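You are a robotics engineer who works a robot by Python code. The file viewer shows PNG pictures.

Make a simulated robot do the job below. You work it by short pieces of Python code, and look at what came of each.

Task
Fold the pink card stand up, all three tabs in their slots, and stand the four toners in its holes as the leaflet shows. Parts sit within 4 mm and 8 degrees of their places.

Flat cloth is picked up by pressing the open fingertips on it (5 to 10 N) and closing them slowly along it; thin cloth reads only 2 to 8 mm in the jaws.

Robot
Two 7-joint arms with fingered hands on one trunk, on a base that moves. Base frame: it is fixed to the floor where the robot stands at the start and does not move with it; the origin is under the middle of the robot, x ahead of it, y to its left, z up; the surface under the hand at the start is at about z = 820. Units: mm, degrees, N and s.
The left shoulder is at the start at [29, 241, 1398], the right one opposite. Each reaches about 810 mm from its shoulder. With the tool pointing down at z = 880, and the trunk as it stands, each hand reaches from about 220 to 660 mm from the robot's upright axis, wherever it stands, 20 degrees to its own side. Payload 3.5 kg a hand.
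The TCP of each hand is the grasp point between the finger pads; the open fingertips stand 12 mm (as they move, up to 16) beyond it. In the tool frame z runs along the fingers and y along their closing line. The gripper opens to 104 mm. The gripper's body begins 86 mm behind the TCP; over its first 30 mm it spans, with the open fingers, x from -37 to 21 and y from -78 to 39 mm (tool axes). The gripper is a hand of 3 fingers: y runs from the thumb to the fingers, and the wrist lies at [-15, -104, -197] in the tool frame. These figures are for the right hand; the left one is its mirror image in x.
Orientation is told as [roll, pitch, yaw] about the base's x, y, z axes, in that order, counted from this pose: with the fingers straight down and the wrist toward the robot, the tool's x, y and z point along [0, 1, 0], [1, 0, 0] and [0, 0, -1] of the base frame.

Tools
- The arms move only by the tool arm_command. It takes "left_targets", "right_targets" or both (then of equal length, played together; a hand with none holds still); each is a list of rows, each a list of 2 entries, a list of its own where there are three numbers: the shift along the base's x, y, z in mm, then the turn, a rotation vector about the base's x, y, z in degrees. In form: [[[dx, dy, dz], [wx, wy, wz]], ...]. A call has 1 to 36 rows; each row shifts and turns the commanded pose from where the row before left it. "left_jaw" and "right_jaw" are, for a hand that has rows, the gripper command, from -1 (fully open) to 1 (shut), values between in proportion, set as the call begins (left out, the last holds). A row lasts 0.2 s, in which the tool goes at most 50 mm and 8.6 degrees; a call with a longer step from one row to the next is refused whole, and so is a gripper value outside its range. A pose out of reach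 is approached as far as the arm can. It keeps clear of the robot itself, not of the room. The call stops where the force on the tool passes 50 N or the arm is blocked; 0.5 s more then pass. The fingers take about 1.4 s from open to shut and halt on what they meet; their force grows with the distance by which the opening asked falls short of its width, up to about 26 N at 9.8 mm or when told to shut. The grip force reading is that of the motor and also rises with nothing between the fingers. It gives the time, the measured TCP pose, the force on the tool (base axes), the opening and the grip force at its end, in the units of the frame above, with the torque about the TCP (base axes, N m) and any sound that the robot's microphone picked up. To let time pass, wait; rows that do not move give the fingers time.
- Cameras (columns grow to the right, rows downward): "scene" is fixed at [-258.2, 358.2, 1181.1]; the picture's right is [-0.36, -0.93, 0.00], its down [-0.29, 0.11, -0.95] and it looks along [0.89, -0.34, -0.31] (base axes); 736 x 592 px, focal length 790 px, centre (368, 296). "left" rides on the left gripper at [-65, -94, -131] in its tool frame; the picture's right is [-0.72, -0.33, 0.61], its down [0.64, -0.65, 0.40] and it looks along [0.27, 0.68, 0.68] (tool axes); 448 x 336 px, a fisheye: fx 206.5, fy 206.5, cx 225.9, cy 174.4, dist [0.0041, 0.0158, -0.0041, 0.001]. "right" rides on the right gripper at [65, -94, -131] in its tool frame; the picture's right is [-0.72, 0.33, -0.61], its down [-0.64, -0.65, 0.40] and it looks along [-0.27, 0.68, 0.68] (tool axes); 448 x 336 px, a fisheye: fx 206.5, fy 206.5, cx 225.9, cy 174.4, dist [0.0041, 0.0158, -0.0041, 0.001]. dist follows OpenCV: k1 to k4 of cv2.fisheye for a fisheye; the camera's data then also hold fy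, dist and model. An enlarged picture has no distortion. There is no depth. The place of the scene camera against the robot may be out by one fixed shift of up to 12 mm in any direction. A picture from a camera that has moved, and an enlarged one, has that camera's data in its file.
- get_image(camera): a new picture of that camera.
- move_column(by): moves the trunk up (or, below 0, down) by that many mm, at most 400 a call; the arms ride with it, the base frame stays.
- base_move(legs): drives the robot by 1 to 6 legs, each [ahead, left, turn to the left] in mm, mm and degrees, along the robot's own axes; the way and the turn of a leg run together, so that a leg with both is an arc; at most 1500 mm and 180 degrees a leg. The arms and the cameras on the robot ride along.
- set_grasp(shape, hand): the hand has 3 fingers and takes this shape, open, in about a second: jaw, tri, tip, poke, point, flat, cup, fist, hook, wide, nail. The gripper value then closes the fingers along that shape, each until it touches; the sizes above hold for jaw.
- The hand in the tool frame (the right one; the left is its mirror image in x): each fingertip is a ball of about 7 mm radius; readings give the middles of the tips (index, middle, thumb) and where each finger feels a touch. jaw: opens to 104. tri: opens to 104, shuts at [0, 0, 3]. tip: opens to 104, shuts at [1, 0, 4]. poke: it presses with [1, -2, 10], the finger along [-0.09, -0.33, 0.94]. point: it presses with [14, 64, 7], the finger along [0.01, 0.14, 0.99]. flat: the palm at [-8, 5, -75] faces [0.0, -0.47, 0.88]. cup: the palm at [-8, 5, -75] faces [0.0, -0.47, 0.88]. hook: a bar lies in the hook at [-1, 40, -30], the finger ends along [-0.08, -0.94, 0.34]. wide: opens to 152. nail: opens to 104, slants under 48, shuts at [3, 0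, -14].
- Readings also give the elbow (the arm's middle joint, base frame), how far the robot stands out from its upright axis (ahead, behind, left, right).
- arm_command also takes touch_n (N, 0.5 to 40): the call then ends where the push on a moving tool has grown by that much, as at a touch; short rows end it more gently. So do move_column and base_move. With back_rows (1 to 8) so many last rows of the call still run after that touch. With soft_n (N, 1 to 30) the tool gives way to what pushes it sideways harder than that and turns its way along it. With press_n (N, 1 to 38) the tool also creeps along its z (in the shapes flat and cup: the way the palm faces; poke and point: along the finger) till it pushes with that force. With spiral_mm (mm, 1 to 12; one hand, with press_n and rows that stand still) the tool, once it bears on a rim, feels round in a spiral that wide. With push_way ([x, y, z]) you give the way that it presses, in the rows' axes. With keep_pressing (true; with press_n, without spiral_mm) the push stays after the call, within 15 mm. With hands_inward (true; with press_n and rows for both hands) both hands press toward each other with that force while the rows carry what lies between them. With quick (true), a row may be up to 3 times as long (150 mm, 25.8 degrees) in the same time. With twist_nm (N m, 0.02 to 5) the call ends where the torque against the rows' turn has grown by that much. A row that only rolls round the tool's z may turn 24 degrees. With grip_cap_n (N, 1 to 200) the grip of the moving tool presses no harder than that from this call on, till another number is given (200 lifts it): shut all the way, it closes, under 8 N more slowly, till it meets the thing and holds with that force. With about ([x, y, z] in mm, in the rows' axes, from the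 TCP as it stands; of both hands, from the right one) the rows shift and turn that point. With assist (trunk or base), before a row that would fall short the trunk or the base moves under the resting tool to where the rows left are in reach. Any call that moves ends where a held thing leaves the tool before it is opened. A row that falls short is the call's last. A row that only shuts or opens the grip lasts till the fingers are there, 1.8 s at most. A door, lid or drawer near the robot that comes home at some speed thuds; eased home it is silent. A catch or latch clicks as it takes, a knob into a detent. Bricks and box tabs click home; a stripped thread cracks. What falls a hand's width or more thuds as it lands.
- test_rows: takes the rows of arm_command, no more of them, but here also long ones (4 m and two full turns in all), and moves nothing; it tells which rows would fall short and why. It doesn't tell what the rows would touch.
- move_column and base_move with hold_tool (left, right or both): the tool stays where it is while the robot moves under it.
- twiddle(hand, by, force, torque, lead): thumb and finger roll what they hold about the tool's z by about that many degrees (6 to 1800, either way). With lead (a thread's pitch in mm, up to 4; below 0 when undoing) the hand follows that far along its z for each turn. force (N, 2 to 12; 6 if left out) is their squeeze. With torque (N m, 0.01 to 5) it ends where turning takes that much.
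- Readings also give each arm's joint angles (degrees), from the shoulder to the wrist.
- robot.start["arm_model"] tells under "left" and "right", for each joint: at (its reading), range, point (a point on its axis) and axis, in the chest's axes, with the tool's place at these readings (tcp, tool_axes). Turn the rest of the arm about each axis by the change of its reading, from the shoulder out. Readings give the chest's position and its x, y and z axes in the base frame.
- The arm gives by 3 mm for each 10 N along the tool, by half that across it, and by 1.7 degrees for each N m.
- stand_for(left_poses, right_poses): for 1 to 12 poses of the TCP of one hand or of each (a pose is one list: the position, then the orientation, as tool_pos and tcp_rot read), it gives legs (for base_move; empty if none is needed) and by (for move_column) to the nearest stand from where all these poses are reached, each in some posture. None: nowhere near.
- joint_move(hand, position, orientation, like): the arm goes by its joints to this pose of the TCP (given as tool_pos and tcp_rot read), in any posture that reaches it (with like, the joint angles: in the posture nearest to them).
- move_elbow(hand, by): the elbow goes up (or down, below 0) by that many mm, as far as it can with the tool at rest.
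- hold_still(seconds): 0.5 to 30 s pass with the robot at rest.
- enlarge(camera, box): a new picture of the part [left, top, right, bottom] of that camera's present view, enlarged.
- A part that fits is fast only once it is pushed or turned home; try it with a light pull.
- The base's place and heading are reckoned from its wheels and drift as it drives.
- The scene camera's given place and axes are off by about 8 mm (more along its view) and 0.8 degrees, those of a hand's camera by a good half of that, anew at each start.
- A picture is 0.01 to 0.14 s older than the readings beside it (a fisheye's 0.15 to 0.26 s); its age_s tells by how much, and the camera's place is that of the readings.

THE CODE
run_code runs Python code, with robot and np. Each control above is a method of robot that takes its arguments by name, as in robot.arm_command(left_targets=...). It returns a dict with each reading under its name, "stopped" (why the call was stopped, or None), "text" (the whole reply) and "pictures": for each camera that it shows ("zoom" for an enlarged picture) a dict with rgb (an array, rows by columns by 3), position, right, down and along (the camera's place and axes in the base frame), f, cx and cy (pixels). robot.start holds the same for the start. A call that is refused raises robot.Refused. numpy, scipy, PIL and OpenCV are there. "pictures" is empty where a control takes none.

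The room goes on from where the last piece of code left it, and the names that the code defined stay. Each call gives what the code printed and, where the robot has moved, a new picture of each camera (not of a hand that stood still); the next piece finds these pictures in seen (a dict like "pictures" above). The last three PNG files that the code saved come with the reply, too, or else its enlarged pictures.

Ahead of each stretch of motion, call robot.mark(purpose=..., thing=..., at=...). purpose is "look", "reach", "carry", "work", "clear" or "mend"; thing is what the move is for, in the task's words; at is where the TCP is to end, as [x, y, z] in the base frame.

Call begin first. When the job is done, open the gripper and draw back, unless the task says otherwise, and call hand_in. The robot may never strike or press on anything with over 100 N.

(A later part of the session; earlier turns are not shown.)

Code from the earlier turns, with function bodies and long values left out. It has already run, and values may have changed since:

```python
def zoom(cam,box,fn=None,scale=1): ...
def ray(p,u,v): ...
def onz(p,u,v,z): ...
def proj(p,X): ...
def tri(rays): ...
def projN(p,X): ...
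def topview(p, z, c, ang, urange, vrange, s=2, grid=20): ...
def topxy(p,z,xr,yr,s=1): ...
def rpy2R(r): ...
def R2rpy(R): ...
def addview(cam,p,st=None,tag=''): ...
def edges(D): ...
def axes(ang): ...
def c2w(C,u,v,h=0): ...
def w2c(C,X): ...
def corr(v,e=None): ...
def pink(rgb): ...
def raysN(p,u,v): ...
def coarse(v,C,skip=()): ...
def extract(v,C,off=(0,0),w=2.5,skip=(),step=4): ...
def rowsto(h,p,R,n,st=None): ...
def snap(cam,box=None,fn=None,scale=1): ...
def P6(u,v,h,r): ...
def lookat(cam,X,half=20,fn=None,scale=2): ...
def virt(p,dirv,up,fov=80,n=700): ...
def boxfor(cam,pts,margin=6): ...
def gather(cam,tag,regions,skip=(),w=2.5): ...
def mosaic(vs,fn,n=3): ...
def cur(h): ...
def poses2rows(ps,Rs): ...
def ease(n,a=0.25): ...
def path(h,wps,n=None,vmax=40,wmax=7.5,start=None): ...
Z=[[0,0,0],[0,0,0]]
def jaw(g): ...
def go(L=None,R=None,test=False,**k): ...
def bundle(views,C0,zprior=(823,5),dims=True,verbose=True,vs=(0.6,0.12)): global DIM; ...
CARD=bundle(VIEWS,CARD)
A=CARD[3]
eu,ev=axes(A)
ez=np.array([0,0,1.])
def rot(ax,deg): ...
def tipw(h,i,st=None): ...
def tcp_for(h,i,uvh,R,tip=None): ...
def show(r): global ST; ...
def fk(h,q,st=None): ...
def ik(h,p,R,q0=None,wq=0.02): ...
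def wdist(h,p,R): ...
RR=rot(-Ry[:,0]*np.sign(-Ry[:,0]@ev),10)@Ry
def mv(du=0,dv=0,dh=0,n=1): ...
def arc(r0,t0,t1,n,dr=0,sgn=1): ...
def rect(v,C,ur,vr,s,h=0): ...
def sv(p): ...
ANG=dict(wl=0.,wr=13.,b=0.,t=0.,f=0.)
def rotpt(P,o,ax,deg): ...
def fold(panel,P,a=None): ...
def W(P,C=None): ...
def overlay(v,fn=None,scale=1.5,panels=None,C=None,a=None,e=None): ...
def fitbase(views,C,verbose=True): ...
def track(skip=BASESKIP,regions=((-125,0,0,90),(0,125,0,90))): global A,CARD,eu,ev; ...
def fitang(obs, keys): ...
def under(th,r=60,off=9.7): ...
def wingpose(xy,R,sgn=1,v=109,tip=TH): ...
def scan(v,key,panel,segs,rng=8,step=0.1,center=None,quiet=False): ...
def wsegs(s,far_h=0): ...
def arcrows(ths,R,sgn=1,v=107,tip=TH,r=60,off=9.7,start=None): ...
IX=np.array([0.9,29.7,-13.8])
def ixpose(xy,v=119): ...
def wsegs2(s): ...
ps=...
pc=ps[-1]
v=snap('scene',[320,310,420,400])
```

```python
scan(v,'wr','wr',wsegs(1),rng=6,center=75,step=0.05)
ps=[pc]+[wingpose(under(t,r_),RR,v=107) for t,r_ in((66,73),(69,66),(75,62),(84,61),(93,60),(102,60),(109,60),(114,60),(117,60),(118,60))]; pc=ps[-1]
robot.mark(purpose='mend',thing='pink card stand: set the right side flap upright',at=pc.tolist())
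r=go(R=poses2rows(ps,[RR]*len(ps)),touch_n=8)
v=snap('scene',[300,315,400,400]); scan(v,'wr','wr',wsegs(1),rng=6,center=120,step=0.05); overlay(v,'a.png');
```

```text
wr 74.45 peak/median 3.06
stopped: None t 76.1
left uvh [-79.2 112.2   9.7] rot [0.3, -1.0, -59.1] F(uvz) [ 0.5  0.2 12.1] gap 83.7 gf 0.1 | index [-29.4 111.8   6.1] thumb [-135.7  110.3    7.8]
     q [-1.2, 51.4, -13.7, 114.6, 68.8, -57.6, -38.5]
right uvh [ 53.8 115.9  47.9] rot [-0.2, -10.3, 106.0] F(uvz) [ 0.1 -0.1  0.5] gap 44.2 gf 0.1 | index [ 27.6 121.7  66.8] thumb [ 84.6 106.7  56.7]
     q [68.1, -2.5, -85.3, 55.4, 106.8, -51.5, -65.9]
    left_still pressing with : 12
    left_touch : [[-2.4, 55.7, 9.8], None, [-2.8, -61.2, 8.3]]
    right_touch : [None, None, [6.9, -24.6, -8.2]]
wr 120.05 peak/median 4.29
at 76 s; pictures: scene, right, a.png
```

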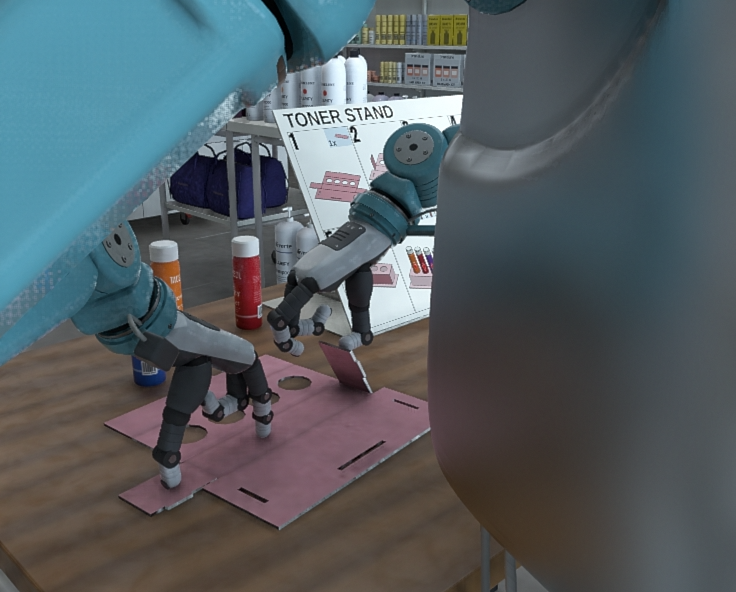

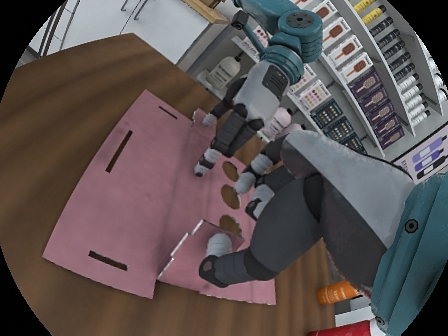

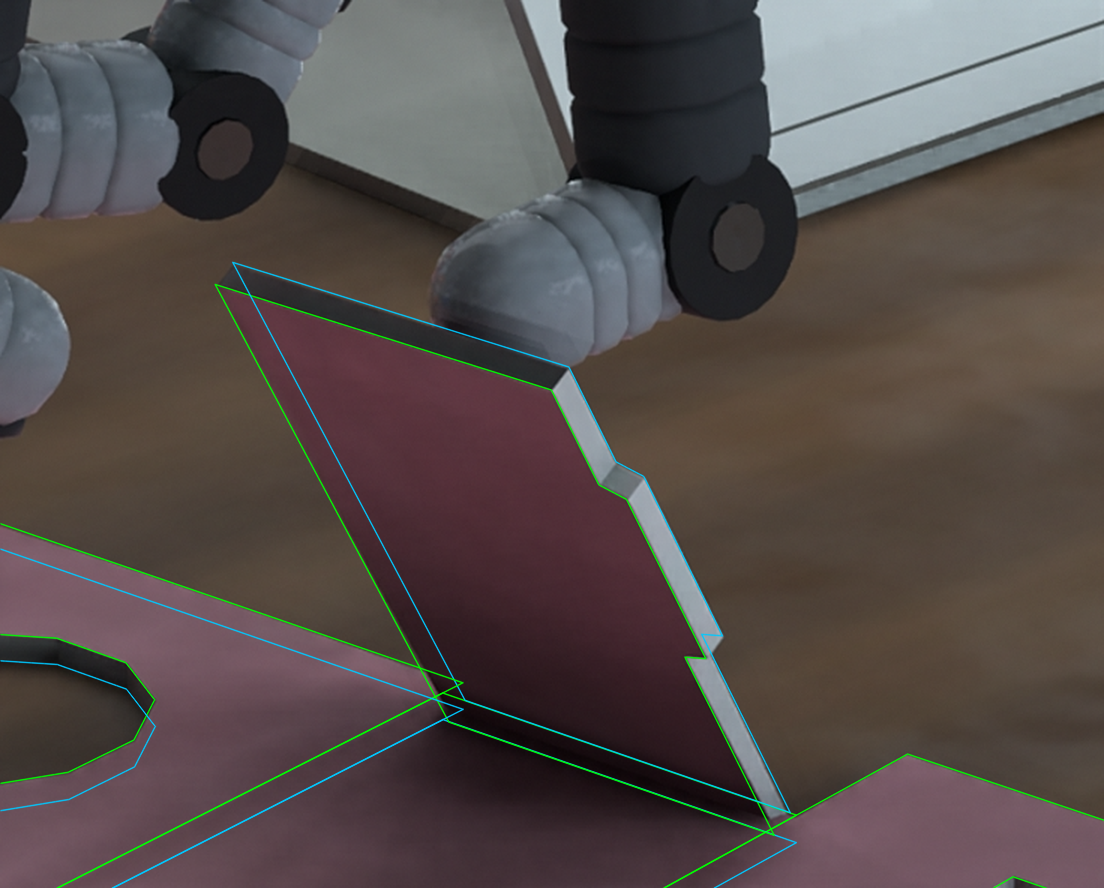

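```python
ps=[pc]+[wingpose(under(t,r_),RR,v=107) for t,r_ in((115,60),(109,61),(102,62),(95,63),(89,64),(84,65),(82,66))]
pc=ps[-1]
r=go(R=poses2rows(ps,[RR]*len(ps)))
v=snap('scene',[320,310,420,400]); scan(v,'wr','wr',wsegs(1),rng=9,center=90,step=0.05); overlay(v,'a.png');
```

```text
stopped: None t 80.2
left uvh [-79.  112.2   9.7] rot [0.3, -1.0, -59.1] F(uvz) [ 0.5 -0.2 12.2] gap 82.9 gf 0.1 | index [-29.6 112.6   6.6] thumb [-135.5  110.3    7.8]
     q [-1.2, 51.4, -13.8, 114.6, 68.8, -57.6, -38.5]
right uvh [ 92.5 116.6  53.4] rot [-0.2, -10.3, 105.9] F(uvz) [-0.1  0.5  0.2] gap 44.2 gf 0.1 | index [ 66.4 122.5  72.3] thumb [123.3 107.3  62.2]
     q [68.5, 1.5, -82.8, 55.9, 108.1, -54.9, -69.0]
    left_still pressing with : 12
    left_touch : [[-2.6, 54.7, 9.9], None, [-3.1, -61.4, 8.3]]
wr 90.7 peak/median 4.18
at 80 s; pictures: scene, right, a.png
```

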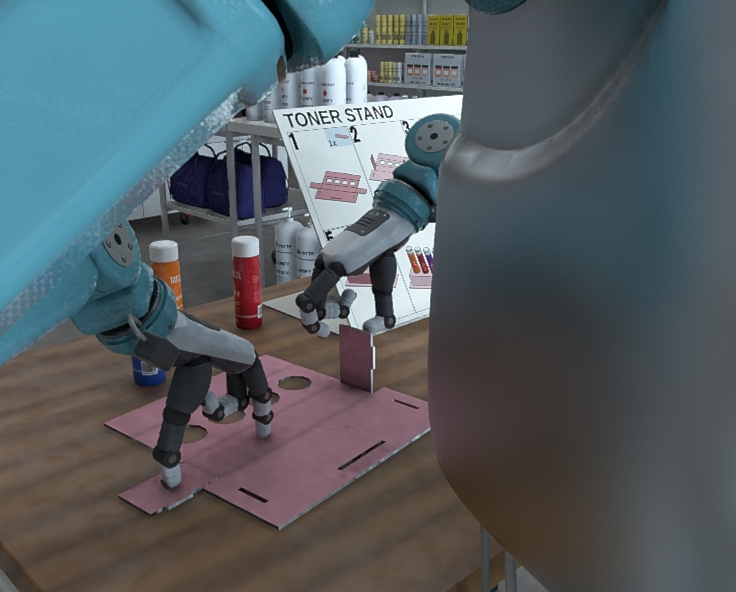

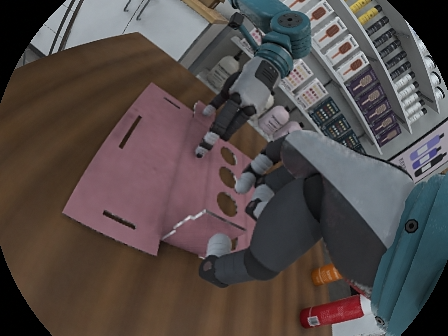

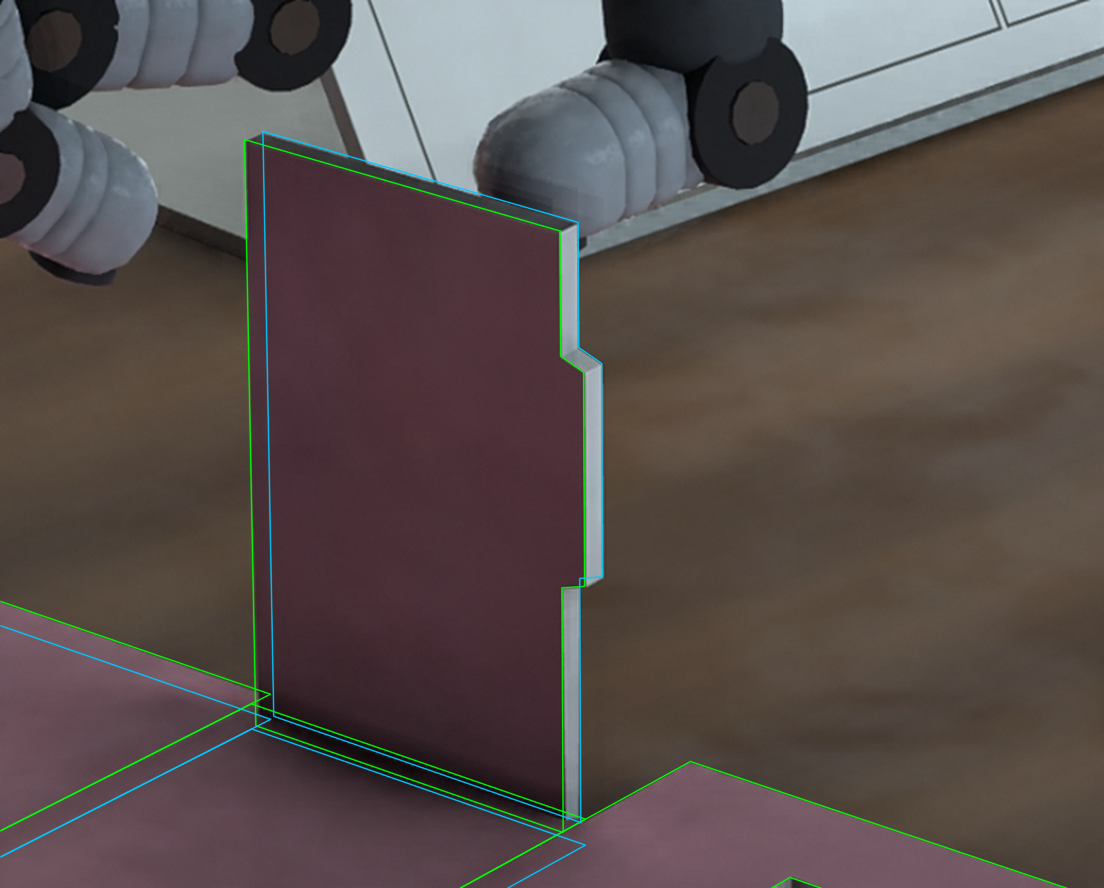

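```python
RRh=rpy2R([0,0,A+90]); RL=rot(ev,-10)@rpy2R([0,0,A-90])
THL=np.array([-1.4,-30.1,-15.2]); IXL=np.array([-0.9,29.7,-13.8])
pR0,_=cur('right'); pL0,_=cur('left')
pR=c2w(CARD,25,33,28)
Rr=path('right',[(pR0+12*ez-14*ev,RR),(pR0+14*ez-55*ev-10*eu,RR),(pR,RRh)],n=10)
pL=tcp_for('left',2,(-185,108,14),RL,THL)
Lr=path('left',[(pL0+18*ez-3*eu,None),(pL+20*ez+10*eu,RL),(pL,RL)],n=10)
go(Lr,Rr,test=True)
robot.mark(purpose='reach',thing='pink card stand: left side flap',at=pL.tolist())
r=go(Lr[:2],Rr[:2])
r=go(Lr[2:],Rr[2:],left_jaw=jaw(44))
r=robot.set_grasp(shape='jaw',hand='right'); show(r)
```

```text
every row is in reach
left fingertips at the last pose, as now bent (base frame): [[343.0, 283.0, 825.0], [320.0, 340.0, 866.0], [288.0, 372.0, 811.0]]
right fingertips at the last pose, as now bent (base frame): [[329.0, 157.0, 865.0], [355.0, 133.0, 898.0], [359.0, 106.0, 866.0]]
stopped: None t 83.3
left uvh [-83.5 111.4  19.8] rot [0.1, -0.4, -59.1] F(uvz) [0.1 0.2 0.5] gap 92.2 gf 0.1 | index [-29.7 110.7  16.9] thumb [-142.3  111.    17.1]
     q [-1.6, 52.9, -12.7, 116.6, 69.3, -58.7, -36.8]
right uvh [ 91.7 100.5  65.9] rot [0.2, -9.7, 105.8] F(uvz) [-0.5 -0.2 -0.2] gap 44.2 gf 0.1 | index [ 65.4 106.5  84.5] thumb [122.4  91.3  75. ]
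     q [69.5, 5.7, -84.0, 65.1, 106.0, -53.5, -62.6]
stopped: None t 85.5
left uvh [-156.5  108.4   -4.6] rot [-0.4, -9.0, -59.2] F(uvz) [ 0.2 -0.2 -0.3] gap 43.7 gf 0.1 | index [-130.7  108.5   14. ] thumb [-189.2  106.     6.2]
     q [-22.8, 55.0, 4.3, 108.8, 94.0, -49.9, -66.7]
right uvh [25.5 33.4 27.8] rot [0.2, 0.3, 120.8] F(uvz) [-0.4  0.3  0.6] gap 44.2 gf 0.1 | index [-4.2 32.4 41.5] thumb [55.6 32.4 42.4]
     q [71.0, -0.9, -96.3, 73.1, 98.4, -53.5, -56.0]
stopped: None t 86.4
left uvh [-156.5  108.4   -4.3] rot [-0.4, -9.0, -59.2] F(uvz) [ 0.2  1.6 -0.1] gap 43.7 gf 0.1 | index [-130.7  108.5   14.3] thumb [-189.2  106.     6.5]
     q [-22.8, 55.0, 4.3, 108.8, 93.9, -49.9, -66.6]
right uvh [25.9 33.5 28.1] rot [0.1, 0.2, 120.6] F(uvz) [0.4 1.  0.1] gap 91.4 gf 0.0 | index [-32.6  28.3  24.6] thumb [84.8 33.2 26.5]
     q [71.1, -0.8, -96.3, 73.2, 98.4, -53.4, -56.0]
at 86 s; pictures: scene, right, left
```

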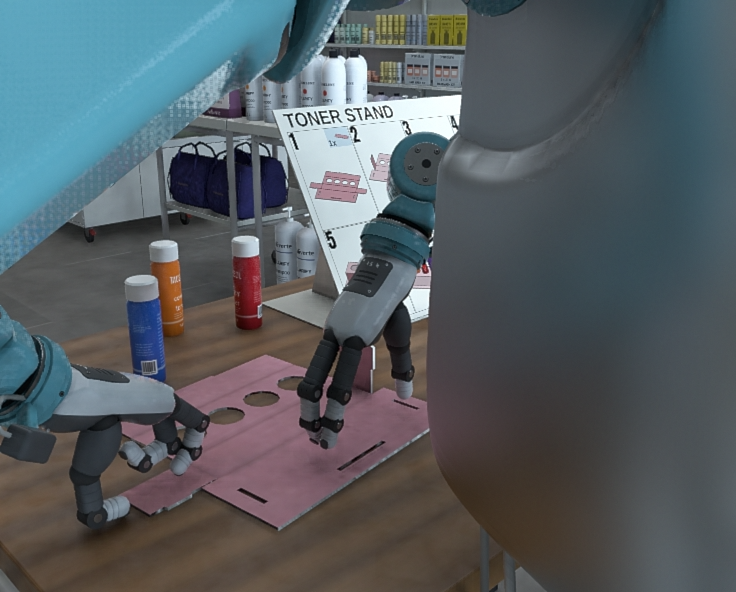

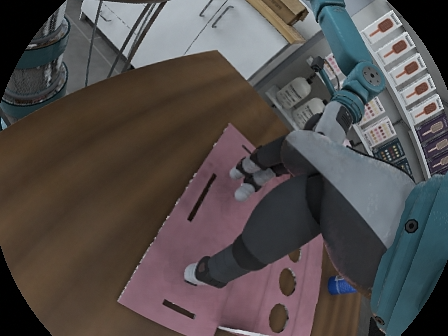

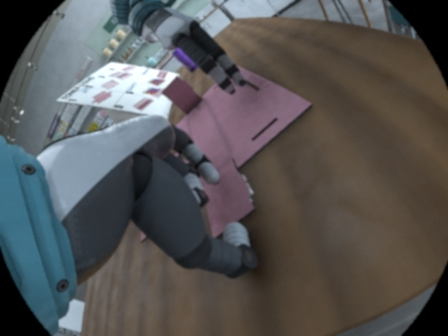

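```python
robot.mark(purpose='work',thing='pink card stand: hold it down',at=c2w(CARD,25,33,10).tolist())
r=go(L=mv(6,1.5,0.3,n=4),R=path('right',[(c2w(CARD,25,34,13),RRh)],n=4),right_jaw=jaw(66))
r=go(R=[Z]*3,press_n=15,keep_pressing=True)
vs=track(regions=((-125,0,0,90),))
v=snap('scene',[75,460,185,545]); overlay(v,'a.png');
```

```text
stopped: None t 87.9
left uvh [-149.5  108.4   -2.4] rot [-0.3, -9.1, -59.4] F(uvz) [-0.4 -0.7  0.4] gap 43.7 gf 0.0 | index [-123.8  108.4   16.2] thumb [-182.2  106.2    8.3]
     q [-21.3, 54.9, 3.0, 108.9, 92.9, -49.8, -65.4]
right uvh [23.4 34.4 13.4] rot [0.1, 0.2, 120.6] F(uvz) [0.3 1.  0. ] gap 66.6 gf 0.0 | index [-16.3  28.2   9.2] thumb [63.8 34.  10.3]
     q [69.2, -1.8, -96.5, 70.3, 98.0, -53.0, -58.1]
stopped: None t 88.7
left uvh [-149.7  108.6   -3.1] rot [-0.3, -9.1, -59.4] F(uvz) [-0.1  0.1 -0.1] gap 43.7 gf 0.1 | index [-123.9  108.6   15.5] thumb [-182.4  106.4    7.6]
     q [-21.3, 54.9, 2.9, 108.9, 92.9, -49.8, -65.4]
right uvh [21.3 33.5 11.1] rot [-0.1, -0.4, 120.6] F(uvz) [ 1.7 -0.4 15.6] gap 66.6 gf 0.1 | index [-18.3  27.7   7.5] thumb [63.1 33.5  7.5]
     q [68.5, -1.9, -96.1, 69.8, 98.2, -52.8, -59.0]
    left_mean force : [-0.2, 0.11, -0.16]
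    right_mean force : [-0.09, -1.22, 10.41]
    right_still pressing with : 15
    right_touch : [[10.0, 41.9, 11.7], [-8.9, 39.3, 12.3], [5.4, -47.0, 10.3]]
base [302.62, 137.32, 823.08, 30.56] shift uv from start [-5.8 -0.9] n 65 med 0.04
at 89 s; pictures: scene, right, left, a.png
```

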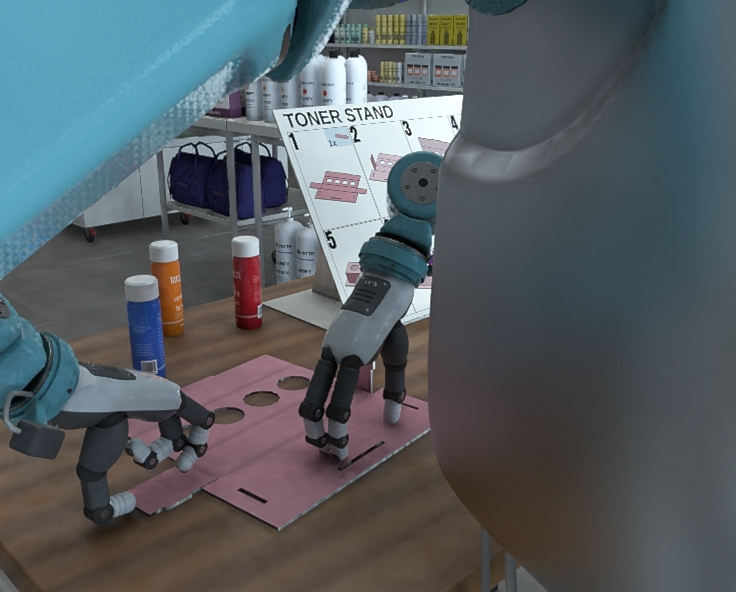

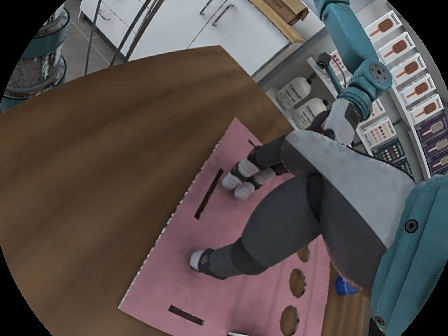

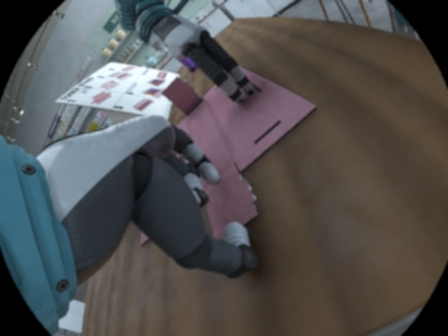

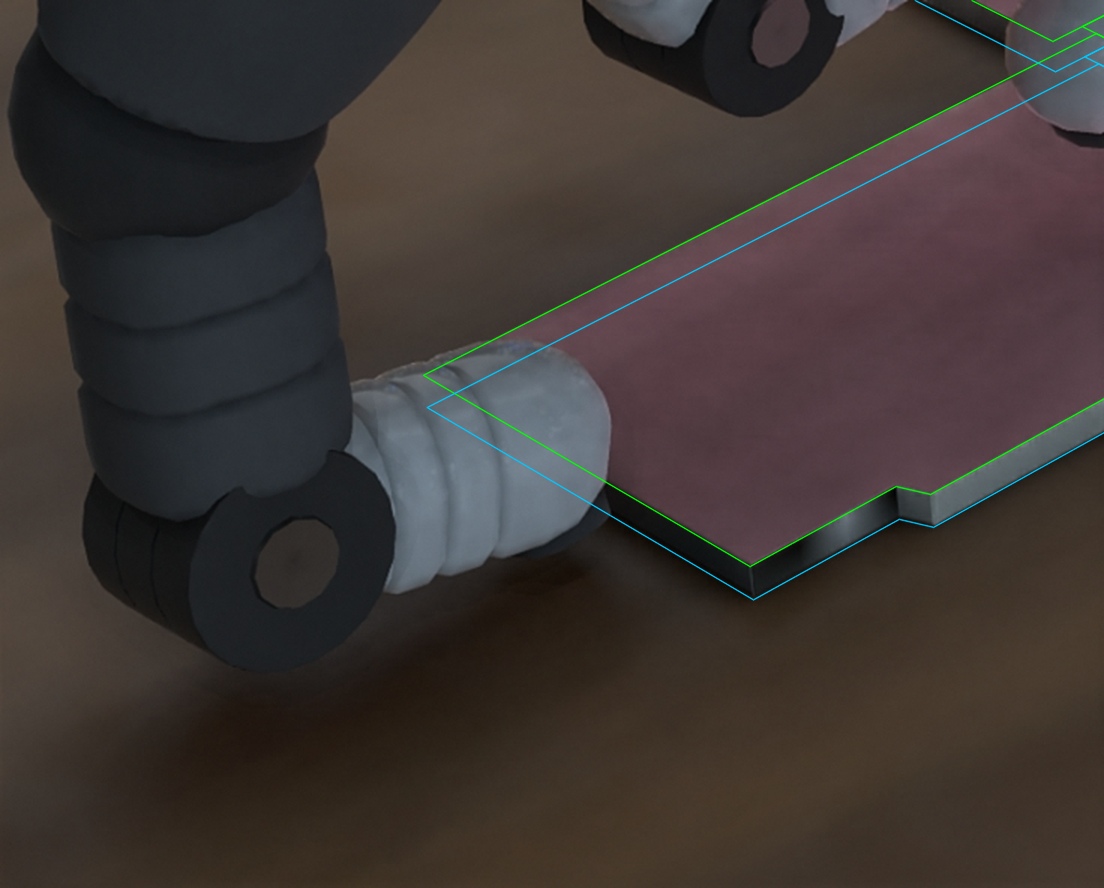

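```python
robot.mark(purpose='work',thing='pink card stand: get under the left side flap',at=(cur('left')[0]+2*eu-3*ez).tolist())
r=go(L=mv(0,0,-5,n=5),touch_n=2.2)
r=go(L=mv(5,0,0,n=6)+[Z]*2,touch_n=6)
v=snap('scene',[75,460,185,545]); overlay(v,'a.png');
```

```text
stopped: stopped in row 5 (left hand): the force on the tool changed by as much as was asked; the commanded pose now lies on the row's line, as far along as the tool got t 90.4
left uvh [-148.3  109.1   -5. ] rot [-0.3, -9.1, -59.4] F(uvz) [-0.3 -0.5 -0.7] gap 43.7 gf 0.1 | index [-122.5  109.1   13.6] thumb [-181.   106.9    5.7]
     q [-21.1, 54.7, 2.7, 108.4, 93.0, -49.8, -65.9]
right uvh [22.4 33.6 11.2] rot [-0.2, -0.3, 120.7] F(uvz) [ 1.2 -2.3 16.9] gap 67.3 gf 0.0 | index [-17.4  26.4   7.1] thumb [64.2 33.8  7.7]
     q [68.5, -1.9, -96.1, 69.8, 98.2, -52.8, -59.2]
    right_still pressing with : 15
    right_touch : [None, [-9.3, 39.8, 12.6], [4.1, -47.3, 10.3]]
    stopped in row 5 (left hand) : the force on the tool changed by as much as was asked; the commanded pose now lies on the row's line, as far along as the tool got
stopped: None t 92.2
left uvh [-145.2  109.6   -5.1] rot [-0.4, -8.8, -59.2] F(uvz) [-4.7 -0.6  3.1] gap 44.5 gf 0.1 | index [-119.3  109.8   13.4] thumb [-177.8  108.7    5. ]
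     q [-20.1, 54.6, 1.7, 108.6, 91.9, -49.7, -64.7]
right uvh [22.  34.3 10.8] rot [0.0, -0.3, 120.6] F(uvz) [ 1.4 -1.5 15.3] gap 64.9 gf 0.5 | index [-16.7  28.    7.2] thumb [63.8 34.3  7.3]
     q [68.5, -2.1, -96.0, 69.4, 98.2, -53.0, -59.1]
    left_mean force : [-2.47, 3.83, 3.51]
    left_touch : [None, None, [3.2, -28.9, -6.7]]
    right_mean force : [-0.45, -1.73, 14.86]
    right_still pressing with : 15
    right_touch : [[9.9, 41.5, 11.4], [-10.0, 37.4, 10.9], [4.0, -47.4, 10.8]]
at 92 s; pictures: scene, a.png
```

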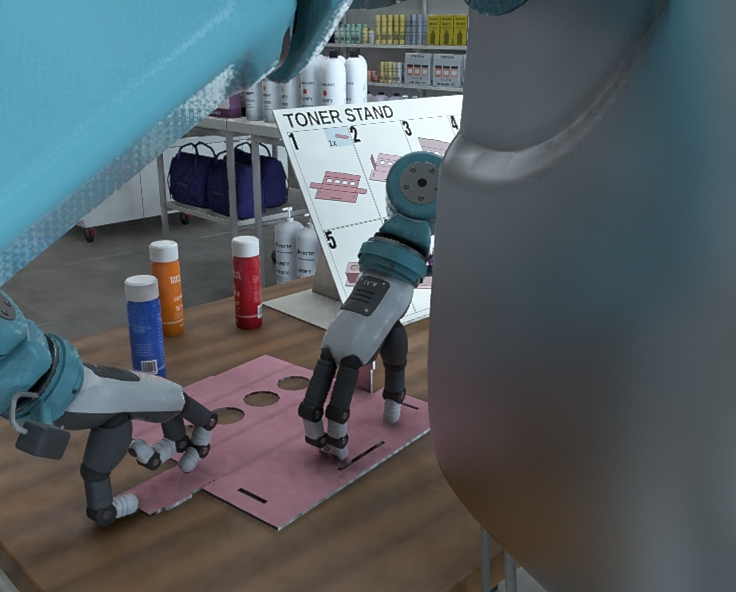

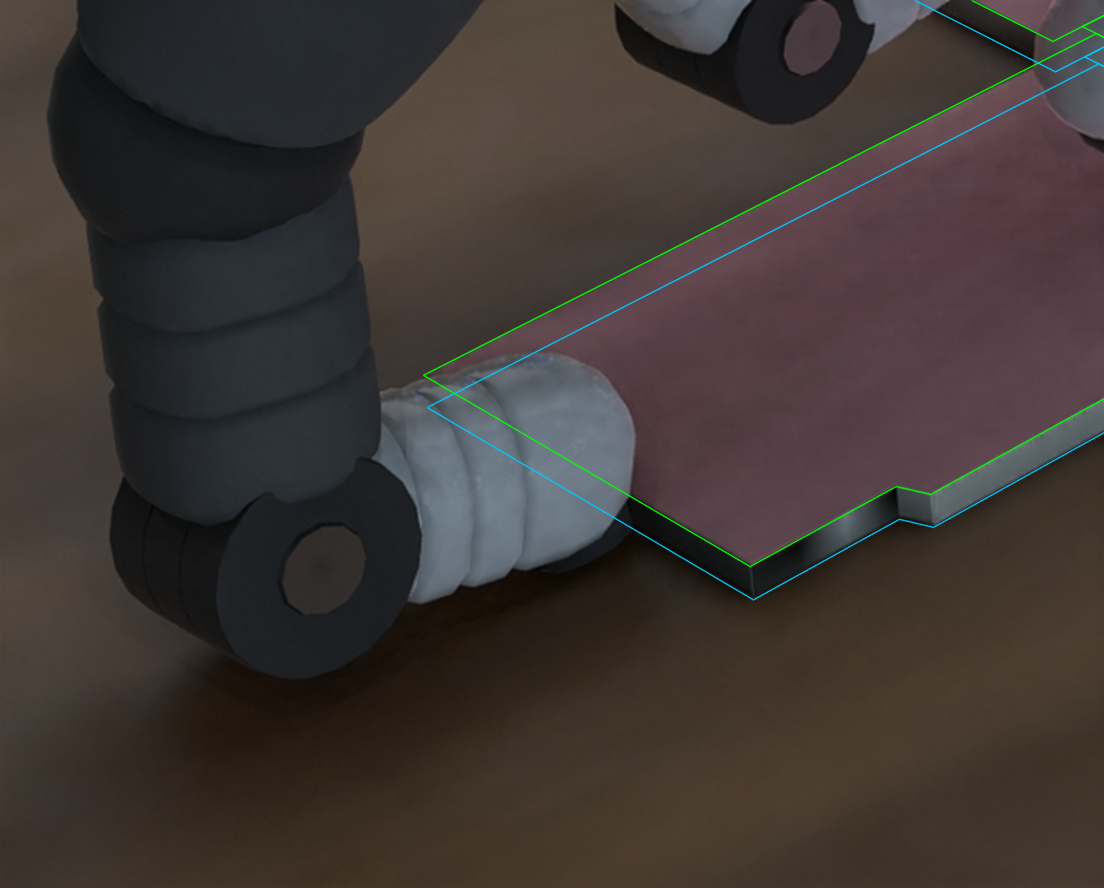

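```python
robot.mark(purpose='work',thing='pink card stand: fold the left side flap up',at=(cur('left')[0]+24*eu+50*ez).tolist())
rows=mv(1.0,0,0.8)+arc(68.2,0,10,4,dr=-0.4,sgn=-1)+arc(67.8,10,48,7,dr=-0.6,sgn=-1)
r=go(L=rows+[Z]*2,touch_n=12)
v=snap('scene',[90,400,230,530]); ANG['wl']=47; overlay(v,'a.png');
```

```text
stopped: None t 95.5
left uvh [-121.9  109.9   47. ] rot [-0.2, -8.6, -59.4] F(uvz) [-5.4  2.5  6.3] gap 43.6 gf 0.0 | index [-96.  109.9  65.4] thumb [-152.5  109.3   57.8]
     q [-18.6, 59.2, 3.6, 117.4, 89.0, -50.6, -52.0]
right uvh [22.2 34.4 10.8] rot [0.0, -0.3, 120.6] F(uvz) [ 2.1 -1.4 15.9] gap 64.8 gf 0.4 | index [-16.5  28.2   7.2] thumb [63.8 33.2  7.8]
     q [68.5, -2.1, -96.0, 69.4, 98.2, -53.0, -59.2]
    left_mean force : [-1.07, 5.64, 6.23]
    left_touch : [None, None, [2.0, -23.7, -6.5]]
    right_mean force : [0.43, -2.35, 15.39]
    right_still pressing with : 15
    right_touch : [[9.7, 40.6, 10.7], [-9.6, 38.6, 11.4], [4.6, -47.6, 10.9]]
at 96 s; pictures: scene, left, a.png
```

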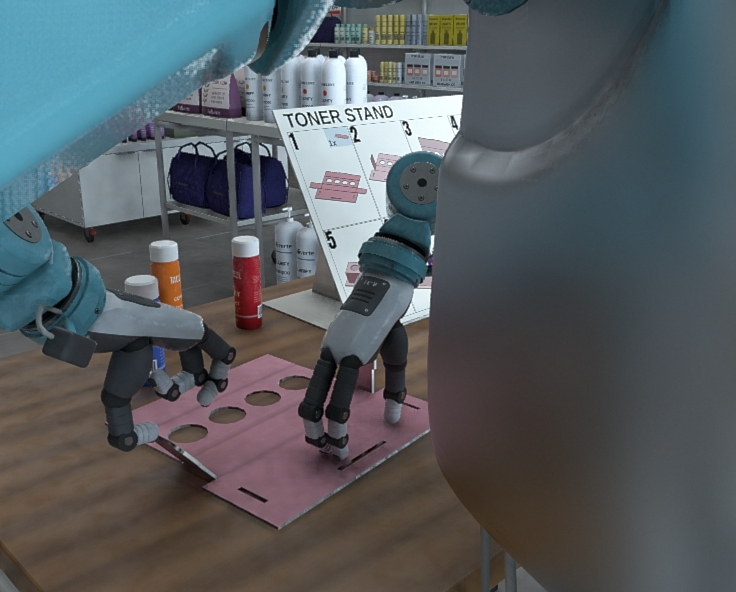

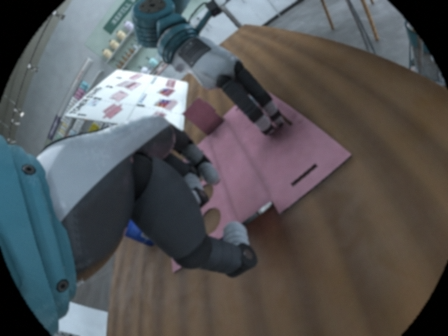

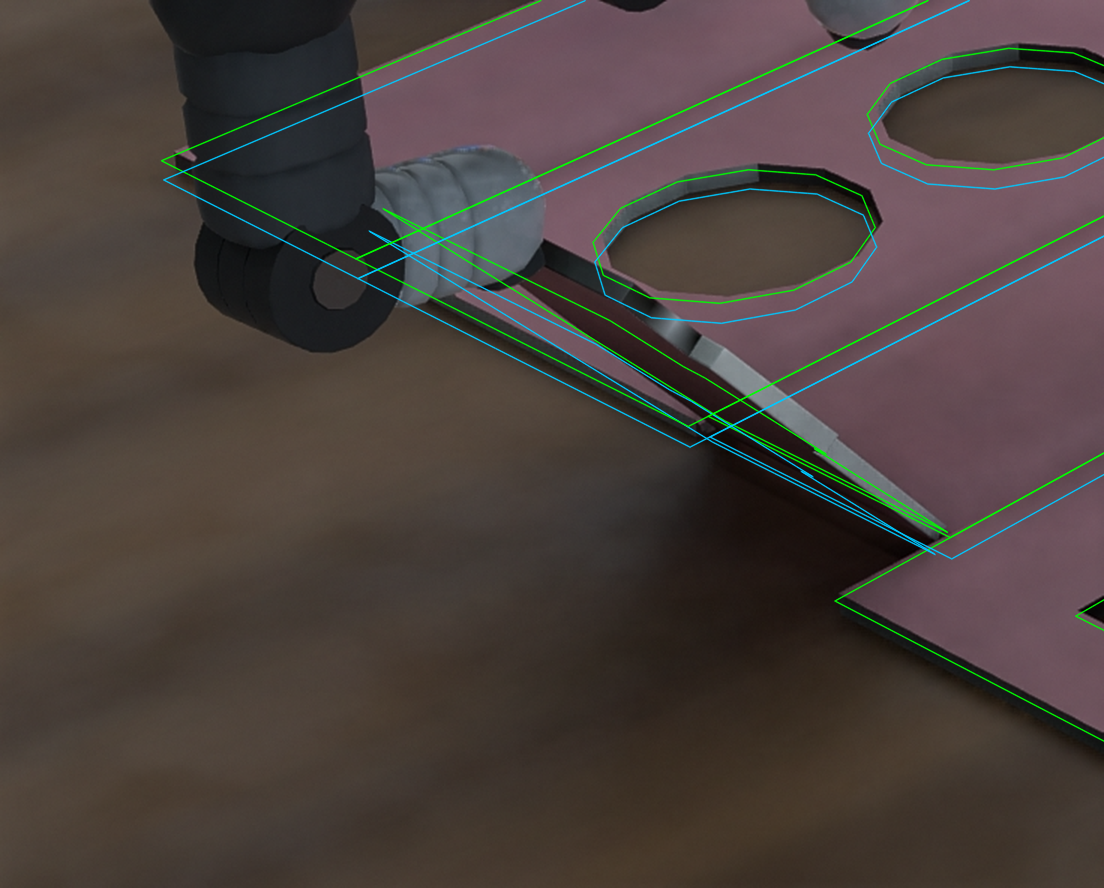

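```python
def wl(xy,v=108,tip=THL,R=None): return wingpose(xy,RL if R is None else R,-1,v,tip)
# commanded pose is about 1.5 mm further in than the measured one
pL0,_=cur('left'); pc=pL0+1.0*eu-1.2*ez
ps=[pc]+[wl(q) for q in[(53,56),(61,50),(69,42),(75,32),(78,23),(78,18)]]; pc=ps[-1]
robot.mark(purpose='work',thing='pink card stand: get under the left side flap',at=pc.tolist())
r=go(L=poses2rows(ps,[RL]*len(ps)))
vs=track(regions=((-125,0,0,90),))
v=snap('scene',[90,420,230,540]); scan(v,'wl','wl',wsegs2(-1),rng=14,center=22); overlay(v,'a.png');
```

```text
stopped: None t 97.6
left uvh [-149.9  109.6    5.9] rot [-0.4, -9.0, -59.3] F(uvz) [-0.3 -0.7  0.5] gap 44.2 gf 0.1 | index [-124.   109.7   24.5] thumb [-181.8  107.2   16.5]
     q [-22.3, 55.5, 4.5, 110.2, 93.1, -50.2, -64.3]
right uvh [22.2 34.5 10.8] rot [0.0, -0.3, 120.6] F(uvz) [ 1.1 -1.5 14.7] gap 64.8 gf 0.8 | index [-16.5  28.2   7.2] thumb [63.8 33.3  7.8]
     q [68.5, -2.1, -96.0, 69.4, 98.2, -53.0, -59.1]
    right_still pressing with : 15
    right_touch : [[9.6, 41.9, 11.1], [-9.8, 38.8, 11.4], [5.4, -47.1, 10.9]]
base [303.04, 136.83, 823.08, 30.21] shift uv from start [-5.2 -0.8] n 77 med 0.05
wl 25.0 peak/median 4.64
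at 98 s; pictures: scene, left, a.png
```

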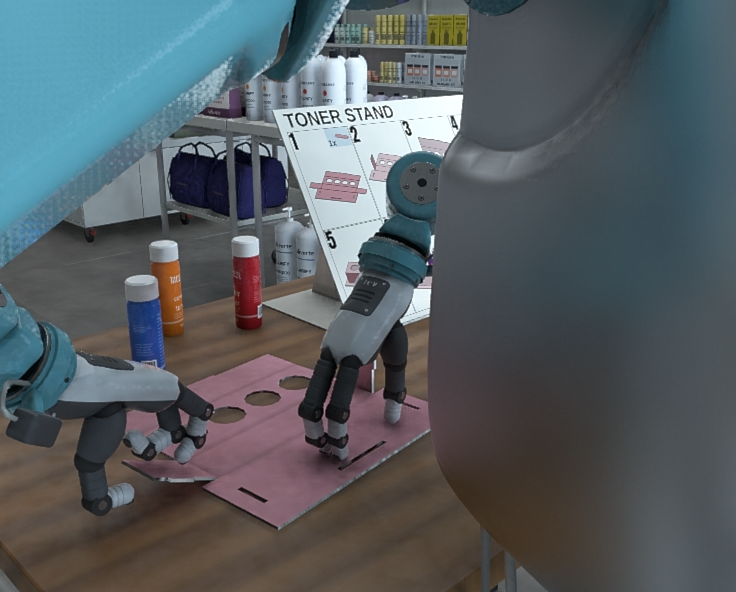

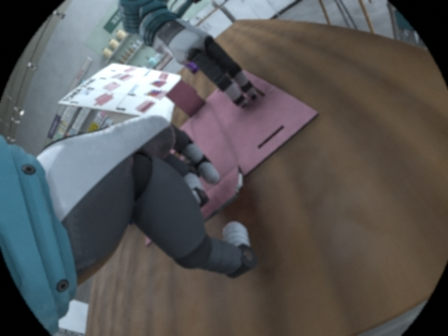

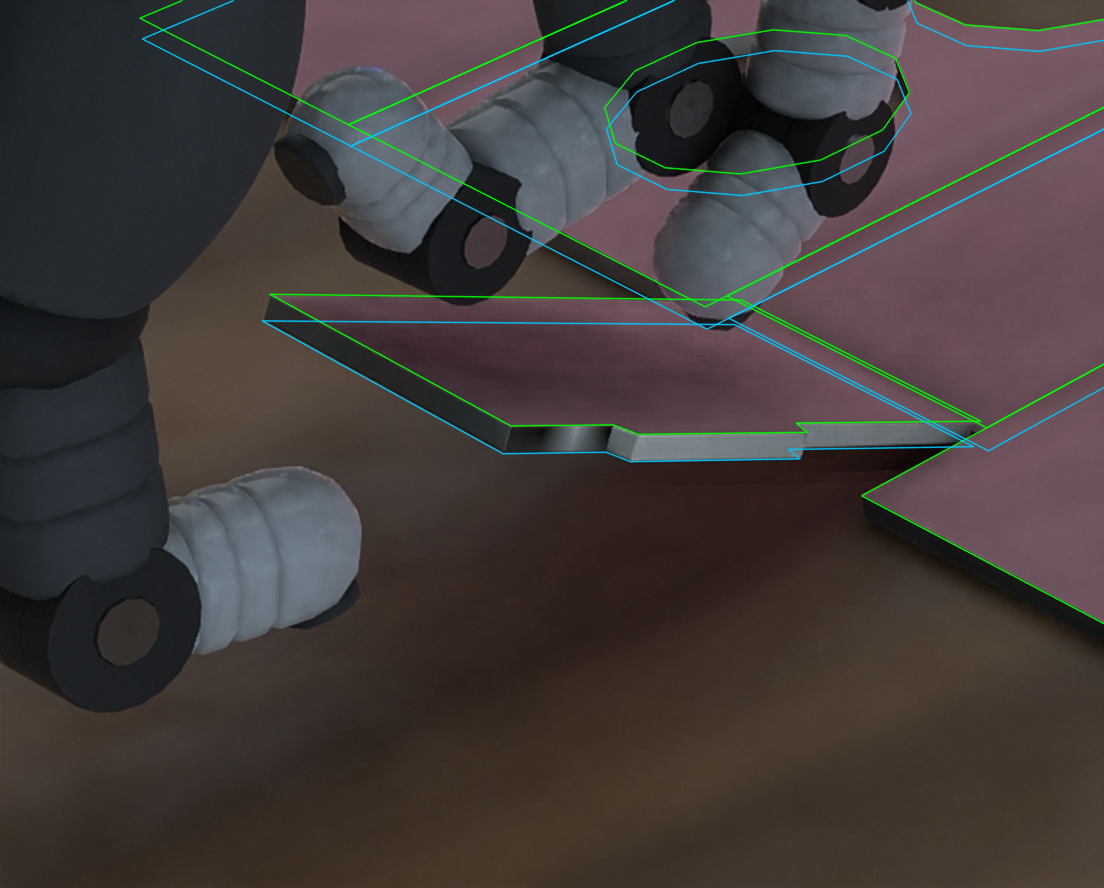

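```python
ps=[pc,wl((72,18)),wl((65,19.5))]+[wl(under(t,r_)) for t,r_ in((32,61),(42,60),(53,60),(64,60),(75,60),(86,60),(96,60),(105,60),(111,60),(115,60),(116.5,60))]; pc=ps[-1]
robot.mark(purpose='work',thing='pink card stand: fold the left side flap up',at=pc.tolist())
r=go(L=poses2rows(ps,[RL]*len(ps)))
v=snap('scene',[155,385,275,495]); scan(v,'wl','wl',wsegs(-1,-3),rng=7,center=118,step=0.05); overlay(v,'a.png');
```

```text
stopped: None t 100.4
left uvh [-53.7 110.   45.8] rot [-0.3, -8.9, -59.2] F(uvz) [-0.4  1.4 -0.5] gap 43.3 gf 0.2 | index [-27.9 110.3  64.3] thumb [-85.6 107.4  56.4]
     q [-1.0, 52.4, -11.6, 117.5, 75.9, -54.2, -39.4]
right uvh [21.4 34.5 10.8] rot [0.0, -0.3, 120.6] F(uvz) [ 1.8 -0.6 14.7] gap 64.8 gf 0.5 | index [-17.3  28.    7.2] thumb [63.  33.6  7.8]
     q [68.5, -2.1, -96.0, 69.4, 98.2, -53.0, -59.1]
    left_touch : [None, None, [1.8, -23.8, -5.7]]
    right_still pressing with : 15
    right_touch : [[9.8, 41.7, 10.8], [-10.1, 37.8, 11.8], [4.6, -46.9, 11.4]]
wl 117.8 peak/median 2.6
at 100 s; pictures: scene, left, a.png
```

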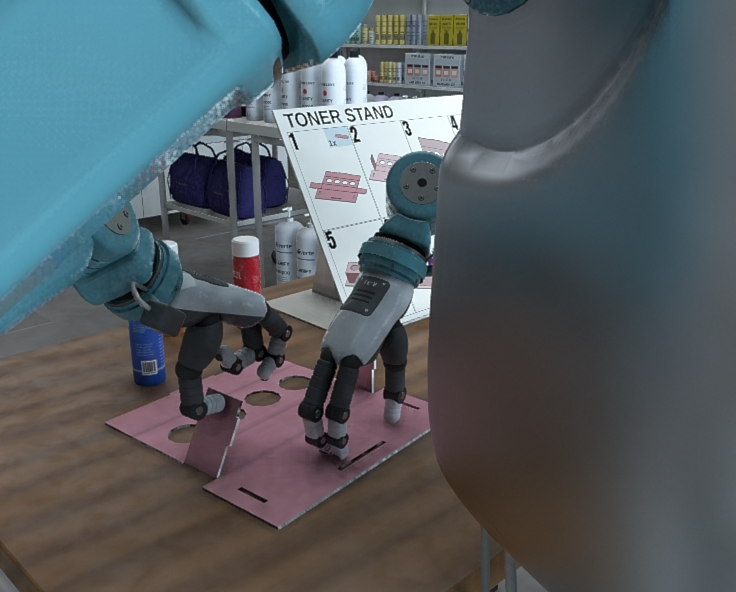

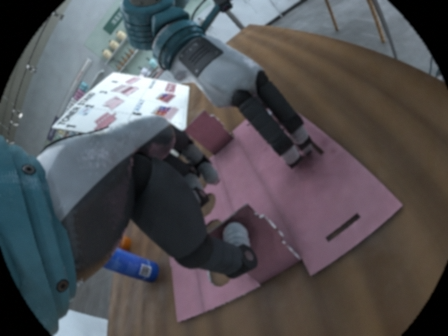

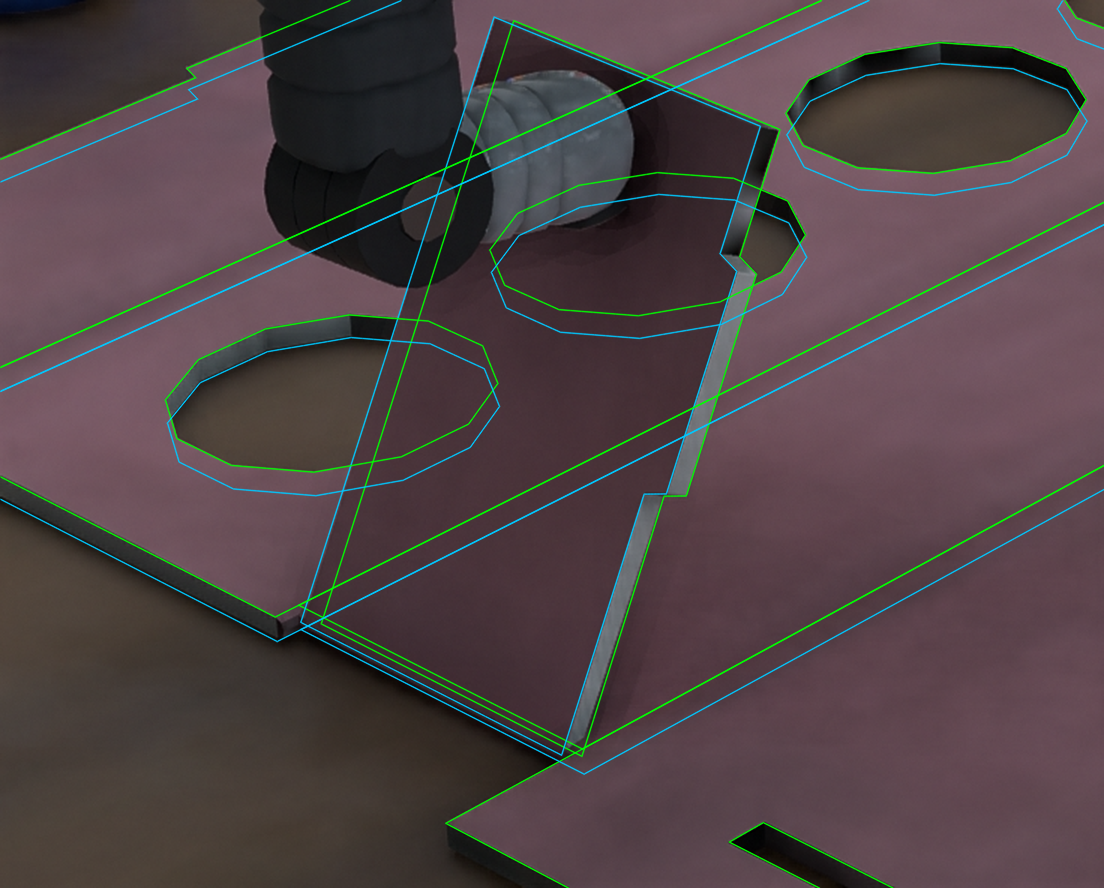

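```python
RL0=rpy2R([0,0,A-90])
pP=c2w(CARD,-105.3,117,57.5)
th=[(117.6,60),(117.6,60),(113,61),(106,62),(98,63),(90,65),(82,70)]
Rs=[RL]*4+[rot(ev,-a)@RL0 for a in(9,8,6,4,2,0)]
ps=[pc]+[wl(under(t,r_),v=108+max(0,i-3)*1.2,R=Rs[i+1]) for i,(t,r_) in enumerate(th)]
ps+=[(ps[-1]+pP)/2+0.5*ez,pP]; pc=pP
robot.mark(purpose='reach',thing='pink card stand: left side flap',at=pc.tolist())
r=go(L=poses2rows(ps,Rs))
r=robot.set_grasp(shape='tip',hand='left'); show(r)
v=snap('scene',[155,385,275,495]); scan(v,'wl','wl',wsegs(-1,-3),rng=9,center=90,step=0.05); overlay(v,'a.png',panels=['wl']);
v=snap('right',[205,275,295,336],'b.png',2)
```

```text
stopped: None t 102.6
left uvh [-104.1  118.5   58.2] rot [0.0, 0.8, -59.7] F(uvz) [-0.1 -0.1  0.4] gap 43.9 gf 0.1 | index [-75.5 118.5  72.1] thumb [-133.7  116.1   74. ]
     q [-2.5, 60.6, -8.8, 120.3, 75.9, -59.7, -34.7]
right uvh [21.4 34.5 10.8] rot [0.0, -0.3, 120.6] F(uvz) [ 2.   0.  15.5] gap 64.8 gf 0.3 | index [-17.3  28.    7.2] thumb [63.  33.6  7.8]
     q [68.5, -2.1, -96.0, 69.4, 98.2, -53.0, -59.1]
    right_still pressing with : 15
    right_touch : [[10.6, 41.9, 10.6], [-9.5, 38.2, 10.9], [4.8, -46.3, 10.6]]
stopped: None t 103.5
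left uvh [-103.9  118.6   58.2] rot [0.0, 0.8, -59.7] F(uvz) [ 0.4  0.1 -0.4] gap 91.6 gf 0.1 | index [-47.2 118.7  53.7] thumb [-162.6  118.2   57. ]
     q [-2.5, 60.6, -8.8, 120.2, 75.9, -59.7, -34.7]
right uvh [21.4 34.5 10.8] rot [0.0, -0.3, 120.6] F(uvz) [ 1.7 -1.3 14.6] gap 64.8 gf 0.5 | index [-17.3  28.    7.2] thumb [63.  33.6  7.8]
     q [68.5, -2.1, -96.0, 69.4, 98.2, -53.0, -59.1]
    right_still pressing with : 15
    right_touch : [[10.0, 41.8, 11.1], [-9.7, 37.3, 10.7], [5.3, -47.3, 10.9]]
wl 81.0 peak/median 1.21
at 106 s; pictures: scene, left, a.png, b.png
```

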